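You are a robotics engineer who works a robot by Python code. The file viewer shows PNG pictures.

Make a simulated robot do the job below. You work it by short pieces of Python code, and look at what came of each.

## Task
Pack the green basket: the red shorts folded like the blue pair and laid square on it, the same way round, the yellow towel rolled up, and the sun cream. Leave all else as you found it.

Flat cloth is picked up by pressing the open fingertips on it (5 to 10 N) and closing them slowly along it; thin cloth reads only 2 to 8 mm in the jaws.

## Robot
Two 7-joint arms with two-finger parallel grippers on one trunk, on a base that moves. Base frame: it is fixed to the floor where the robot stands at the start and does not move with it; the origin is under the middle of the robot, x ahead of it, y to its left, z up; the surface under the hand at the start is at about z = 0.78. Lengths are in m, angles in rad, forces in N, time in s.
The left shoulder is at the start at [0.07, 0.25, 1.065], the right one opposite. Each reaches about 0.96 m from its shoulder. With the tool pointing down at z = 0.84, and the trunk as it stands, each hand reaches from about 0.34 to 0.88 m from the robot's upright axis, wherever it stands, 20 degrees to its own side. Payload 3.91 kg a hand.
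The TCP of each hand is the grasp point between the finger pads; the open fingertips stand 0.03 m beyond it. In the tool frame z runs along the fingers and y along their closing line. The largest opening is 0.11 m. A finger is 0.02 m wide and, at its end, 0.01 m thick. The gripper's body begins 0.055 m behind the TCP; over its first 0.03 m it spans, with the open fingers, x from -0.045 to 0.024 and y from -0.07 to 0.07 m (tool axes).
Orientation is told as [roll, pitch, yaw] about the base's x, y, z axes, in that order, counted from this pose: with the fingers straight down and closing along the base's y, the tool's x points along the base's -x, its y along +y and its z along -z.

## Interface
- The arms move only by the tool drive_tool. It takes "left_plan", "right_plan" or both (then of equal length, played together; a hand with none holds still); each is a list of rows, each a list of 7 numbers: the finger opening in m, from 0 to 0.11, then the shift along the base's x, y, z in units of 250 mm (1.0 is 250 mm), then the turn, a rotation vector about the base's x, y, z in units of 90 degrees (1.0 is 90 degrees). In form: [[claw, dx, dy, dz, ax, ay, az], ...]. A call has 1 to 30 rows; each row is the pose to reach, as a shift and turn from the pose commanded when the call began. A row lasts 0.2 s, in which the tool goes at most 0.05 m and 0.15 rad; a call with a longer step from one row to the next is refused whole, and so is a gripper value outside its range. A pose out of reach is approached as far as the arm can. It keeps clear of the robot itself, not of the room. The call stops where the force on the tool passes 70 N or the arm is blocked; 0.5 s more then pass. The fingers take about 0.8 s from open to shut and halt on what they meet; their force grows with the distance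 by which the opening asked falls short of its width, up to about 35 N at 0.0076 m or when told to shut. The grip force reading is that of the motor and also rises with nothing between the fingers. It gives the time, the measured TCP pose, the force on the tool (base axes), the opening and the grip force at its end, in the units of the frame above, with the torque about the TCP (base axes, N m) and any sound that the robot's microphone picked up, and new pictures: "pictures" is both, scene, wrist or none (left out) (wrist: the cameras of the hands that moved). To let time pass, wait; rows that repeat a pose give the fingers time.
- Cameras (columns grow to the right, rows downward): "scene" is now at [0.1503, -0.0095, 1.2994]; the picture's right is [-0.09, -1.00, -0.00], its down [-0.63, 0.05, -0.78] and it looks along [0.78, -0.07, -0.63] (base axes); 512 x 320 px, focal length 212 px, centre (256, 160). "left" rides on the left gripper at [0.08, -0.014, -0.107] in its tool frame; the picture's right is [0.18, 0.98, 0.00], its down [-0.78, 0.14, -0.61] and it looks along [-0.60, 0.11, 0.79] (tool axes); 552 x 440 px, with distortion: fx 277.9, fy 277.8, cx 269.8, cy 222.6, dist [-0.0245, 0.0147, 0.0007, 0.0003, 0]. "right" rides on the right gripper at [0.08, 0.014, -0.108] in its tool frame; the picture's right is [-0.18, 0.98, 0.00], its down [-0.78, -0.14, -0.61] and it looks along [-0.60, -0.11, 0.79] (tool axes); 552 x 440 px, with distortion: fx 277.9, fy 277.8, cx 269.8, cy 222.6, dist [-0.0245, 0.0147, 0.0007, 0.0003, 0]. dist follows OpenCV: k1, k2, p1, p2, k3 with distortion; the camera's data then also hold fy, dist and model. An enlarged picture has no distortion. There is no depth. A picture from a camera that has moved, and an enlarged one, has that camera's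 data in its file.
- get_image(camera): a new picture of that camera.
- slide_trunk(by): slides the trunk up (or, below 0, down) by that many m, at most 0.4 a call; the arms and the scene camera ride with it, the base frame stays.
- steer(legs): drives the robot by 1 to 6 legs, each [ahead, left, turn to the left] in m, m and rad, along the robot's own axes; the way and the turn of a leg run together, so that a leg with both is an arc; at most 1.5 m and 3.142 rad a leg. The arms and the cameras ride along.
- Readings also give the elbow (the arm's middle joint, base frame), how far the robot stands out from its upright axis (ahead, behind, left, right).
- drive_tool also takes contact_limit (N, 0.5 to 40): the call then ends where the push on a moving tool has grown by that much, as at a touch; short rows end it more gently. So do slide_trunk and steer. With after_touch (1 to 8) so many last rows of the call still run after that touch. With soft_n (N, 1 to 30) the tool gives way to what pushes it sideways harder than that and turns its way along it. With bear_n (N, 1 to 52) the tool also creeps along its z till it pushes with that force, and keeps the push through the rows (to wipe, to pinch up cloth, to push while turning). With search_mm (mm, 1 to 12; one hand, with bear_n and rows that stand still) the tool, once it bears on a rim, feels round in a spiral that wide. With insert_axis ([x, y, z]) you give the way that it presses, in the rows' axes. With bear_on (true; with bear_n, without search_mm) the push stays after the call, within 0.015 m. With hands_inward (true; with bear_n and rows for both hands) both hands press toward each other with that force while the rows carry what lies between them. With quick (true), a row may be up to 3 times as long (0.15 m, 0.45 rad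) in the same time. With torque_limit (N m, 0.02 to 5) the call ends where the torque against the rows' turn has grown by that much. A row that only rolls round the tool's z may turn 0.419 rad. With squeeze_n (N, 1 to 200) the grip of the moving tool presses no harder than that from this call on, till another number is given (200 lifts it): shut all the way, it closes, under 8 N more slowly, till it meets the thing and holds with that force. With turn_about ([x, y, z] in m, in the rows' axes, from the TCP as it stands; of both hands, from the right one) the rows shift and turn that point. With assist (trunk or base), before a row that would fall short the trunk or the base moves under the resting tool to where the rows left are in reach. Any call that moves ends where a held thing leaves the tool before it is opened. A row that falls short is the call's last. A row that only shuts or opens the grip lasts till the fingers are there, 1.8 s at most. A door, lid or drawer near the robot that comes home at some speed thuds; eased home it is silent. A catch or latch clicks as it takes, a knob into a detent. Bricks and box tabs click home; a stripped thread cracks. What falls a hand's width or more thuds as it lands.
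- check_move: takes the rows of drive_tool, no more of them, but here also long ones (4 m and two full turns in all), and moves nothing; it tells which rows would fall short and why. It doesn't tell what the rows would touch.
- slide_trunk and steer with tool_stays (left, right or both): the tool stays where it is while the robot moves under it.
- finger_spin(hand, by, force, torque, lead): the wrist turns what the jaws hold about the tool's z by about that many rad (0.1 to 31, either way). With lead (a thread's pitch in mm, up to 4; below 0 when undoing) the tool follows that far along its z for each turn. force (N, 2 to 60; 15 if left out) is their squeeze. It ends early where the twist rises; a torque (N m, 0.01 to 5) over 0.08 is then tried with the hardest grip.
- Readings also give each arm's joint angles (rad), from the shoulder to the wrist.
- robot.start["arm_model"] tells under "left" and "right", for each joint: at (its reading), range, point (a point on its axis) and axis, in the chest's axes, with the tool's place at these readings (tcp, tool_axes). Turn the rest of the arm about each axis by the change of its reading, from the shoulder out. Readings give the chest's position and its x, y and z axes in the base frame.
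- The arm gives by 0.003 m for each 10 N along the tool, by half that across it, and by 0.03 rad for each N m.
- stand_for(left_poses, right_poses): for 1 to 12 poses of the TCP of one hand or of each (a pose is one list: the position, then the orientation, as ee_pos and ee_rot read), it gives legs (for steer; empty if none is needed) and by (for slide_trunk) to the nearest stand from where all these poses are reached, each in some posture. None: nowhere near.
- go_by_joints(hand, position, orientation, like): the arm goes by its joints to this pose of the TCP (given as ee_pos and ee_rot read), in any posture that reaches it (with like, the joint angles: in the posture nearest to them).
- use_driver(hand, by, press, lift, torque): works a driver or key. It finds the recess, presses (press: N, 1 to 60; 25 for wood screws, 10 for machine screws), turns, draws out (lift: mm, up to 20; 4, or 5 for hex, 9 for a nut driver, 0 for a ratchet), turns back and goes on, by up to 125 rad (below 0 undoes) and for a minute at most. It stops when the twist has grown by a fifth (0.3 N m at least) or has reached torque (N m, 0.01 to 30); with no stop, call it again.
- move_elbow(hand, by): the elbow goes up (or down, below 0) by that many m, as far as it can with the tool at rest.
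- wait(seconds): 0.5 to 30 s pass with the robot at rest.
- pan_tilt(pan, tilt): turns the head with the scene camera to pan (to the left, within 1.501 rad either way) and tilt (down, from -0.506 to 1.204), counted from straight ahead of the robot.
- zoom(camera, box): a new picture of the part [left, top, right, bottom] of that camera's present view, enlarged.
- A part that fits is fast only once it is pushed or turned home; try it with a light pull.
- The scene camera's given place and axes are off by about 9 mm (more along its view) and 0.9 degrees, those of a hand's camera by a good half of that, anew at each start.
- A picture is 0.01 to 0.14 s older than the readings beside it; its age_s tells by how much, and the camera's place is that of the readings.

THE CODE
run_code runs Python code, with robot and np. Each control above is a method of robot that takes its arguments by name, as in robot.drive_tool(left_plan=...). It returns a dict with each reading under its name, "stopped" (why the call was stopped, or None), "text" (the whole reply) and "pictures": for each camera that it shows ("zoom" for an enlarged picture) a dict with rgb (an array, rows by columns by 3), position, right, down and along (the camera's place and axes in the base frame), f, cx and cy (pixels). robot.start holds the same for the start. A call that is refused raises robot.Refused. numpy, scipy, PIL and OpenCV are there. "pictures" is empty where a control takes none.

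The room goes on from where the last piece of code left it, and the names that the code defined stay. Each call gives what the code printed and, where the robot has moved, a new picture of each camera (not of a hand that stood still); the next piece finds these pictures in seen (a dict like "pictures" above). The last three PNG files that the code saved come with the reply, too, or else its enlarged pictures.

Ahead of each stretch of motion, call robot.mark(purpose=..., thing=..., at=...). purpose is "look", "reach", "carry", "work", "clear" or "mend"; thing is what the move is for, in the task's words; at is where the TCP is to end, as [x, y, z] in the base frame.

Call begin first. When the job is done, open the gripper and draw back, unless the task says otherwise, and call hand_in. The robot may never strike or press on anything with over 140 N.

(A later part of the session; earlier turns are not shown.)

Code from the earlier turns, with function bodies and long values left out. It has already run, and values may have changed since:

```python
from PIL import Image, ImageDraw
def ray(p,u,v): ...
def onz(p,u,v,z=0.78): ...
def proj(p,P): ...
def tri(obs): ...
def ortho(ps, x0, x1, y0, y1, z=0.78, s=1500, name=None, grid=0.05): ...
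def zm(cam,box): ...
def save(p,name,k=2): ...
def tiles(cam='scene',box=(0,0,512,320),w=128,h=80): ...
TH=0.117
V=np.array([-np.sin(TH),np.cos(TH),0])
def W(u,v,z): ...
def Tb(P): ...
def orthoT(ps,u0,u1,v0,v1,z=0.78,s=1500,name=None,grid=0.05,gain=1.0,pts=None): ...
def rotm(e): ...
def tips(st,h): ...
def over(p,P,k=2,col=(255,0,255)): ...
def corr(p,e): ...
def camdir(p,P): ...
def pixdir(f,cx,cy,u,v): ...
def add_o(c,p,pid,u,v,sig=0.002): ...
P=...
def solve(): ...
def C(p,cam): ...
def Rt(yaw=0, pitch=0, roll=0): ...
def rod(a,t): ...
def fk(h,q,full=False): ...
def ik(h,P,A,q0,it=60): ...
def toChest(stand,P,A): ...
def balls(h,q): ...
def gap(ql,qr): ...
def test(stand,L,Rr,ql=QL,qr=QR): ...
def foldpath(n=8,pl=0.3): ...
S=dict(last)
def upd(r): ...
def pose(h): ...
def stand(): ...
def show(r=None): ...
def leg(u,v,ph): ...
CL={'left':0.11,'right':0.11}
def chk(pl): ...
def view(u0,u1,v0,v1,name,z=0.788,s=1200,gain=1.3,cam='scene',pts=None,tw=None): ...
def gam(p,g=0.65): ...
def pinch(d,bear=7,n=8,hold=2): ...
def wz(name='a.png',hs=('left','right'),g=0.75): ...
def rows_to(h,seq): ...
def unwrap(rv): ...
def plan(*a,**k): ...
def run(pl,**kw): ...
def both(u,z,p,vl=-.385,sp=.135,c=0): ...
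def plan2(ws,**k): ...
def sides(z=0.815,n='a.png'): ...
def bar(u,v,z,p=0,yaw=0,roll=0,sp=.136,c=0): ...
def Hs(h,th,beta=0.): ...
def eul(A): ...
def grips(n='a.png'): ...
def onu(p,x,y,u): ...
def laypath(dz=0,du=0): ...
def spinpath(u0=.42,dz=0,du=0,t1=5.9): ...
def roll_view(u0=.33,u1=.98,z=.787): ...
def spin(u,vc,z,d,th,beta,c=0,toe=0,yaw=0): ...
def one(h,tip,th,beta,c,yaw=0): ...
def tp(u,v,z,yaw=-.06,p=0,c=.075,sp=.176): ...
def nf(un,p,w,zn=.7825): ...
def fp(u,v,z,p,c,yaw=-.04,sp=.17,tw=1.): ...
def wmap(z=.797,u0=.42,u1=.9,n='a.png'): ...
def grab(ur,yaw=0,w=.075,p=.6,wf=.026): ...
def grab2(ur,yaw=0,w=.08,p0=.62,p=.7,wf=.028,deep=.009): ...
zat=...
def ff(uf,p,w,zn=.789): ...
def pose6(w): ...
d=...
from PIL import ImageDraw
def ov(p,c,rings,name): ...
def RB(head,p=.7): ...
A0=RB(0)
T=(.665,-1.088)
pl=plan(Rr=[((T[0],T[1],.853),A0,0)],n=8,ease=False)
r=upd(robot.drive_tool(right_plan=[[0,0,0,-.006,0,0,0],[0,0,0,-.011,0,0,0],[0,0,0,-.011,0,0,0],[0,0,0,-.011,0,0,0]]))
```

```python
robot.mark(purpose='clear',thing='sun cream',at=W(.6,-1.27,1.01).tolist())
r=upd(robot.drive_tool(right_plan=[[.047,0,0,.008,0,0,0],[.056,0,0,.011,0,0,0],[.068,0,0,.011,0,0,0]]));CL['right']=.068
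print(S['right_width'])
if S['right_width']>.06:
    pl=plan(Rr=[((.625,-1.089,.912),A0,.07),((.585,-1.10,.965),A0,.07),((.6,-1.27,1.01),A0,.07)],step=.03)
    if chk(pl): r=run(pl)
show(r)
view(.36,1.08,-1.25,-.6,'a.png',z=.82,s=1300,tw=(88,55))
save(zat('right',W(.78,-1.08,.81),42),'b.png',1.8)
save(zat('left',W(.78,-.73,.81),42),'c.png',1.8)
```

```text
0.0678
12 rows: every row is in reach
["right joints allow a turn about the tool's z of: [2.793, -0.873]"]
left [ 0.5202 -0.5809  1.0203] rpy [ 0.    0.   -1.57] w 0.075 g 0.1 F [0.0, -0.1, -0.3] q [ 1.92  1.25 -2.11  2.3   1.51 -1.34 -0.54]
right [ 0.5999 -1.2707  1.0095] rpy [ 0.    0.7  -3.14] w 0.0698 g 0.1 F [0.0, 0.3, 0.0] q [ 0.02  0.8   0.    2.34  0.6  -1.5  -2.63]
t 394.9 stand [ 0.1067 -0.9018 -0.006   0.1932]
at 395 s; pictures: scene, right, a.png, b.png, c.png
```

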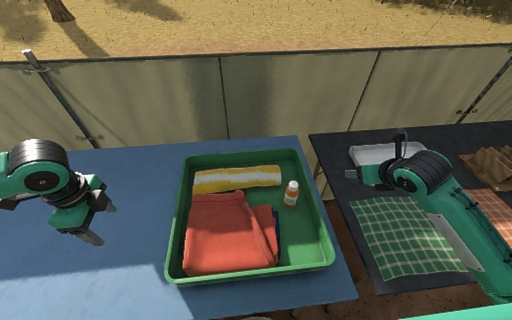

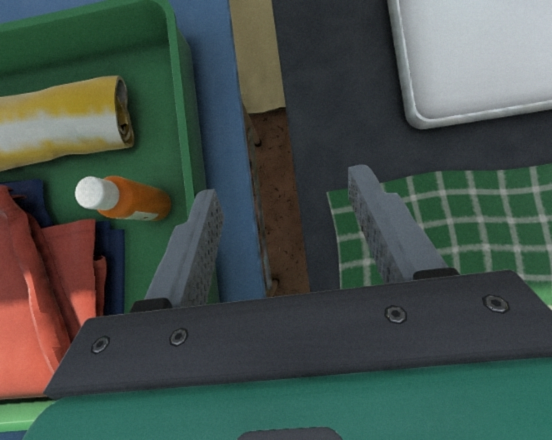

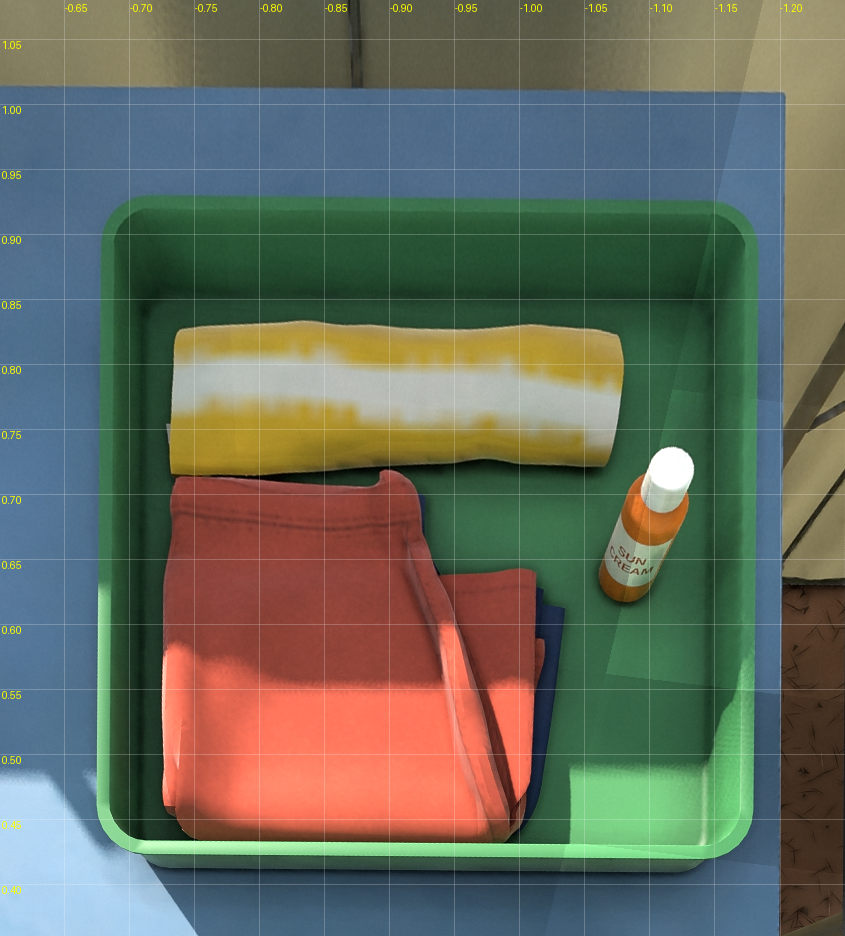

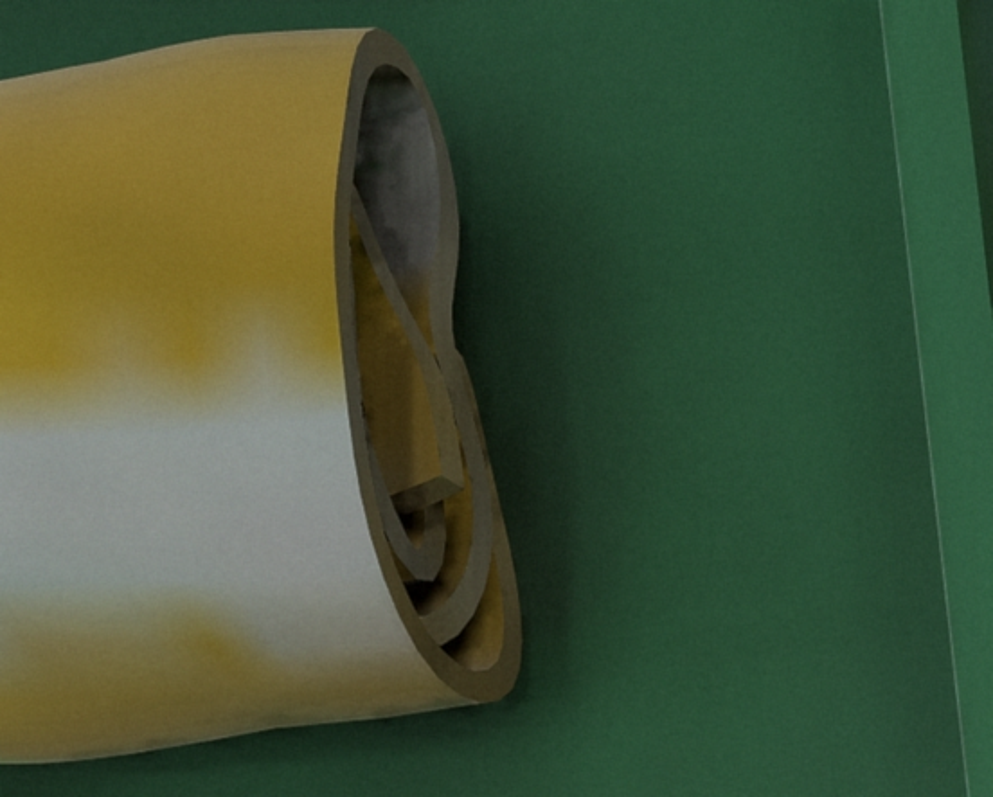

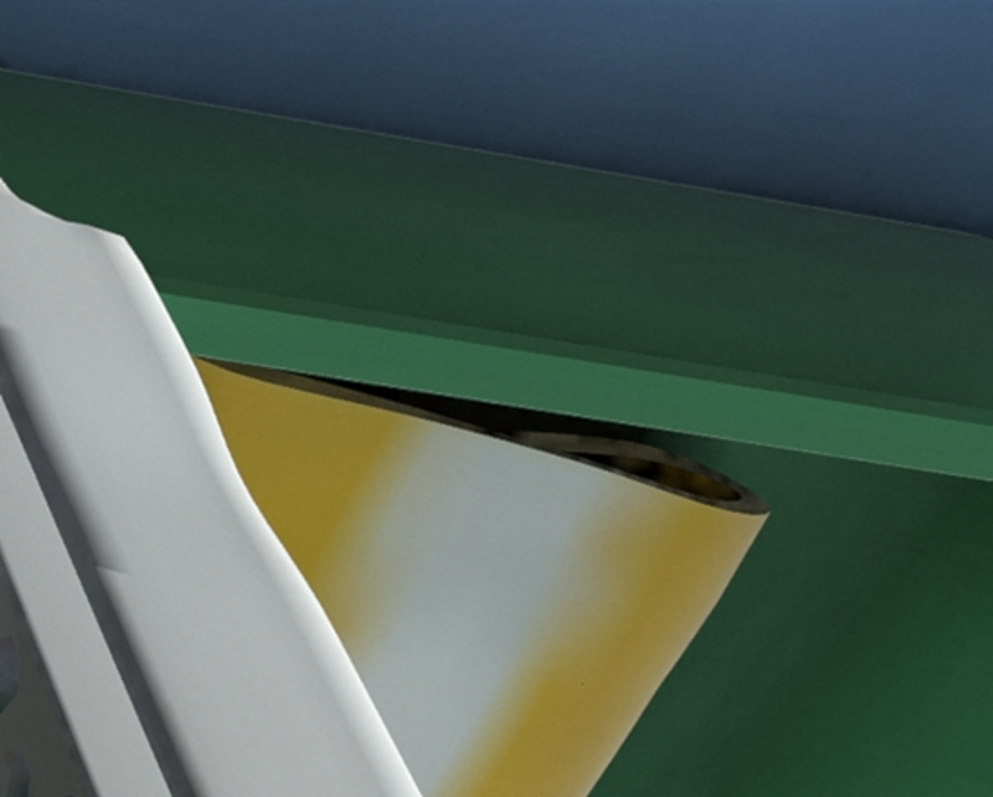

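```python
import cv2
z1=C(zat('right',W(.78,-1.08,.81),42),'right')
us=np.linspace(.70,.87,850);zz=np.linspace(.88,.77,550)
U,Z=np.meshgrid(us,zz)
P=np.array([W(u,-1.074,0) for u in us])
PP=np.stack([np.broadcast_to(P[:,0],U.shape),np.broadcast_to(P[:,1],U.shape),Z],-1).reshape(-1,3)
uv=proj(z1,PP).reshape(550,850,2).astype(np.float32)
im=cv2.remap(z1['rgb'],uv[...,0],uv[...,1],cv2.INTER_CUBIC)
im=(255*(im/255.)**.6).astype(np.uint8);I=Image.fromarray(im);d=ImageDraw.Draw(I)
for u in np.arange(.70,.871,.02): x=(u-.70)*5000;d.line([(x,0),(x,550)],fill=(200,200,255));d.text((x+2,2),'%.2f'%u,fill=(255,255,0))
for z in np.arange(.78,.881,.02): yy=(.88-z)*5000;d.line([(0,yy),(850,yy)],fill=(200,200,255));d.text((2,yy+2),'%.2f'%z,fill=(255,255,0))
I.save('a.png')
save(gam(zm('scene',[150,135,350,295])['rgb']) if False else zm('scene',[150,135,350,295]),'b.png',2.4)
save(zm('right',[0,130,280,420]),'c.png',1.6)
```

```text
Traceback (most recent call last):
  File "code118", line 5, in <module>
    P=np.array([W(u,-1.074,0) for u in us])
                ~^^^^^^^^^^^^
  File "code5", line 5, in W
    def W(u,v,z): return U*u+V*v+Z*z
                         ~~~^~~~
ValueError: operands could not be broadcast together with shapes (550,850) (3,)
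at 395 s; pictures: 1308_zoom.png
```

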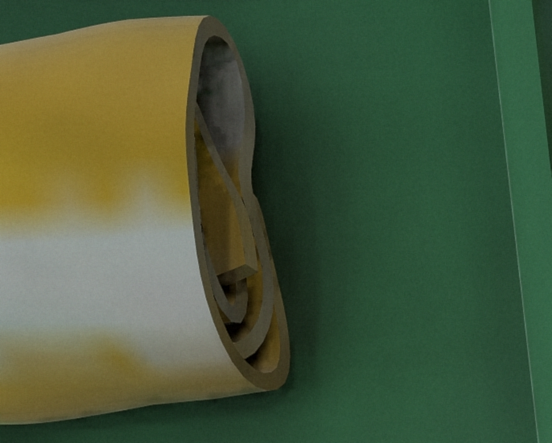

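```python
U=np.array([np.cos(TH),np.sin(TH),0]);Z=np.array([0,0,1.]);print(U@V,Tb(pose('right')[0]))
UU,ZZ=np.meshgrid(us,zz)
PP=(UU[...,None]*U+(-1.074)*V+ZZ[...,None]*Z).reshape(-1,3)
uv=proj(z1,PP).reshape(550,850,2).astype(np.float32)
im=cv2.remap(z1['rgb'],uv[...,0],uv[...,1],cv2.INTER_CUBIC)
im=(255*(im/255.)**.6).astype(np.uint8);I_=Image.fromarray(im);d=ImageDraw.Draw(I_)
for u in np.arange(.70,.871,.02): x=(u-.70)*5000;d.line([(x,0),(x,550)],fill=(200,200,255));d.text((x+2,2),'%.2f'%u,fill=(255,255,0))
for z in np.arange(.78,.881,.02): yy=(.88-z)*5000;d.line([(0,yy),(850,yy)],fill=(200,200,255));d.text((2,yy+2),'%.2f'%z,fill=(255,255,0))
I_.save('a.png')
save(zm('scene',[140,140,380,290]),'b.png',2.4)
save(zm('right',[0,130,280,420]),'c.png',1.6)
```

```text
4.7113559648177475e-18 [ 0.5999 -1.2707  1.0095]
at 395 s; pictures: a.png, b.png, c.png
```

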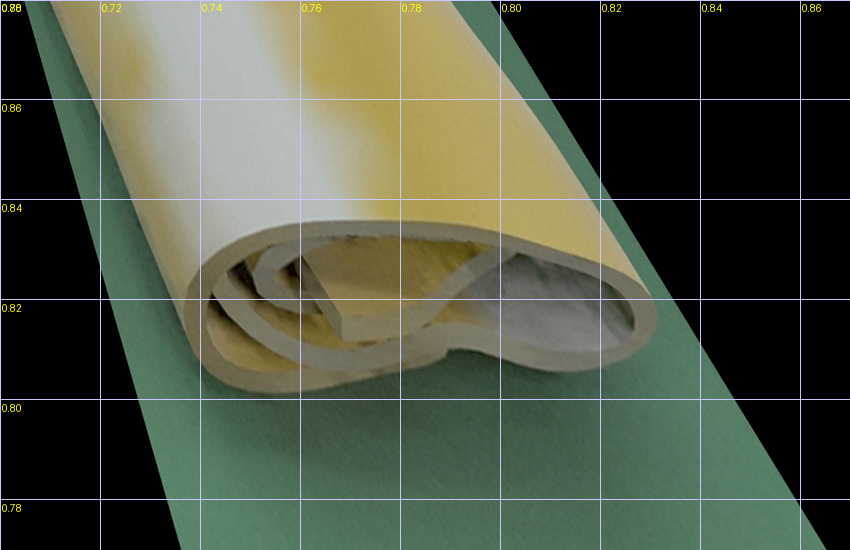

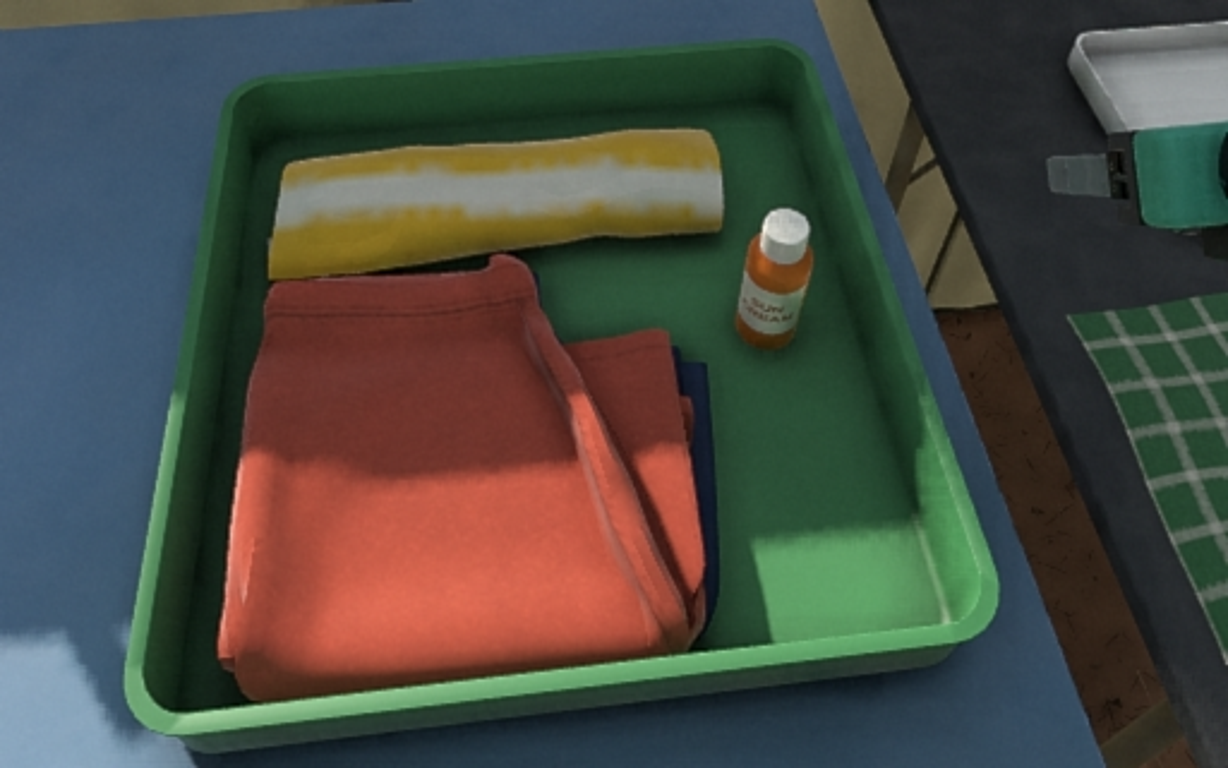

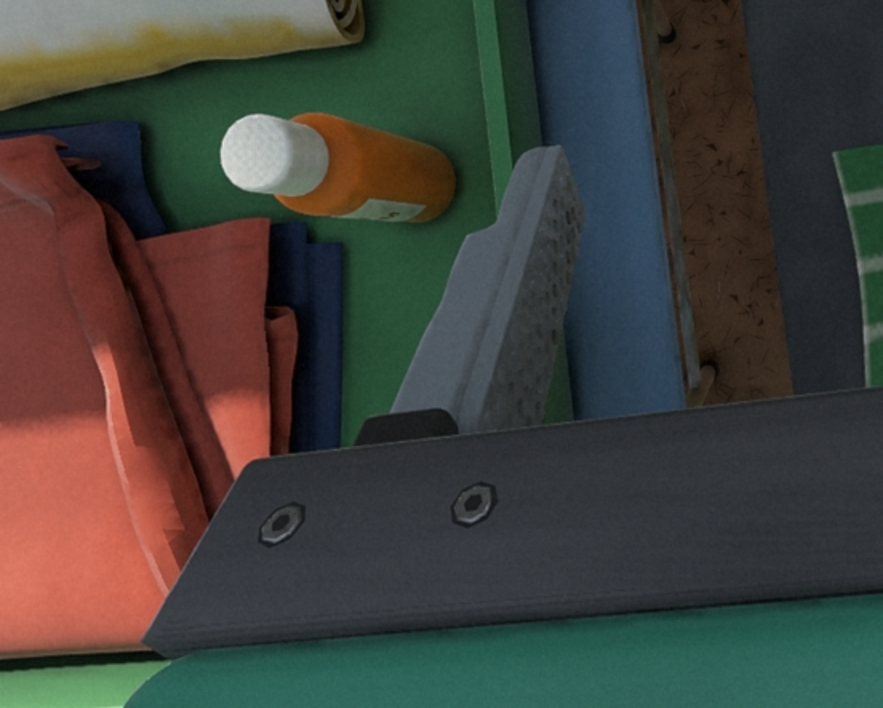

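Request:
hand_in()

```text
Handed in.
```

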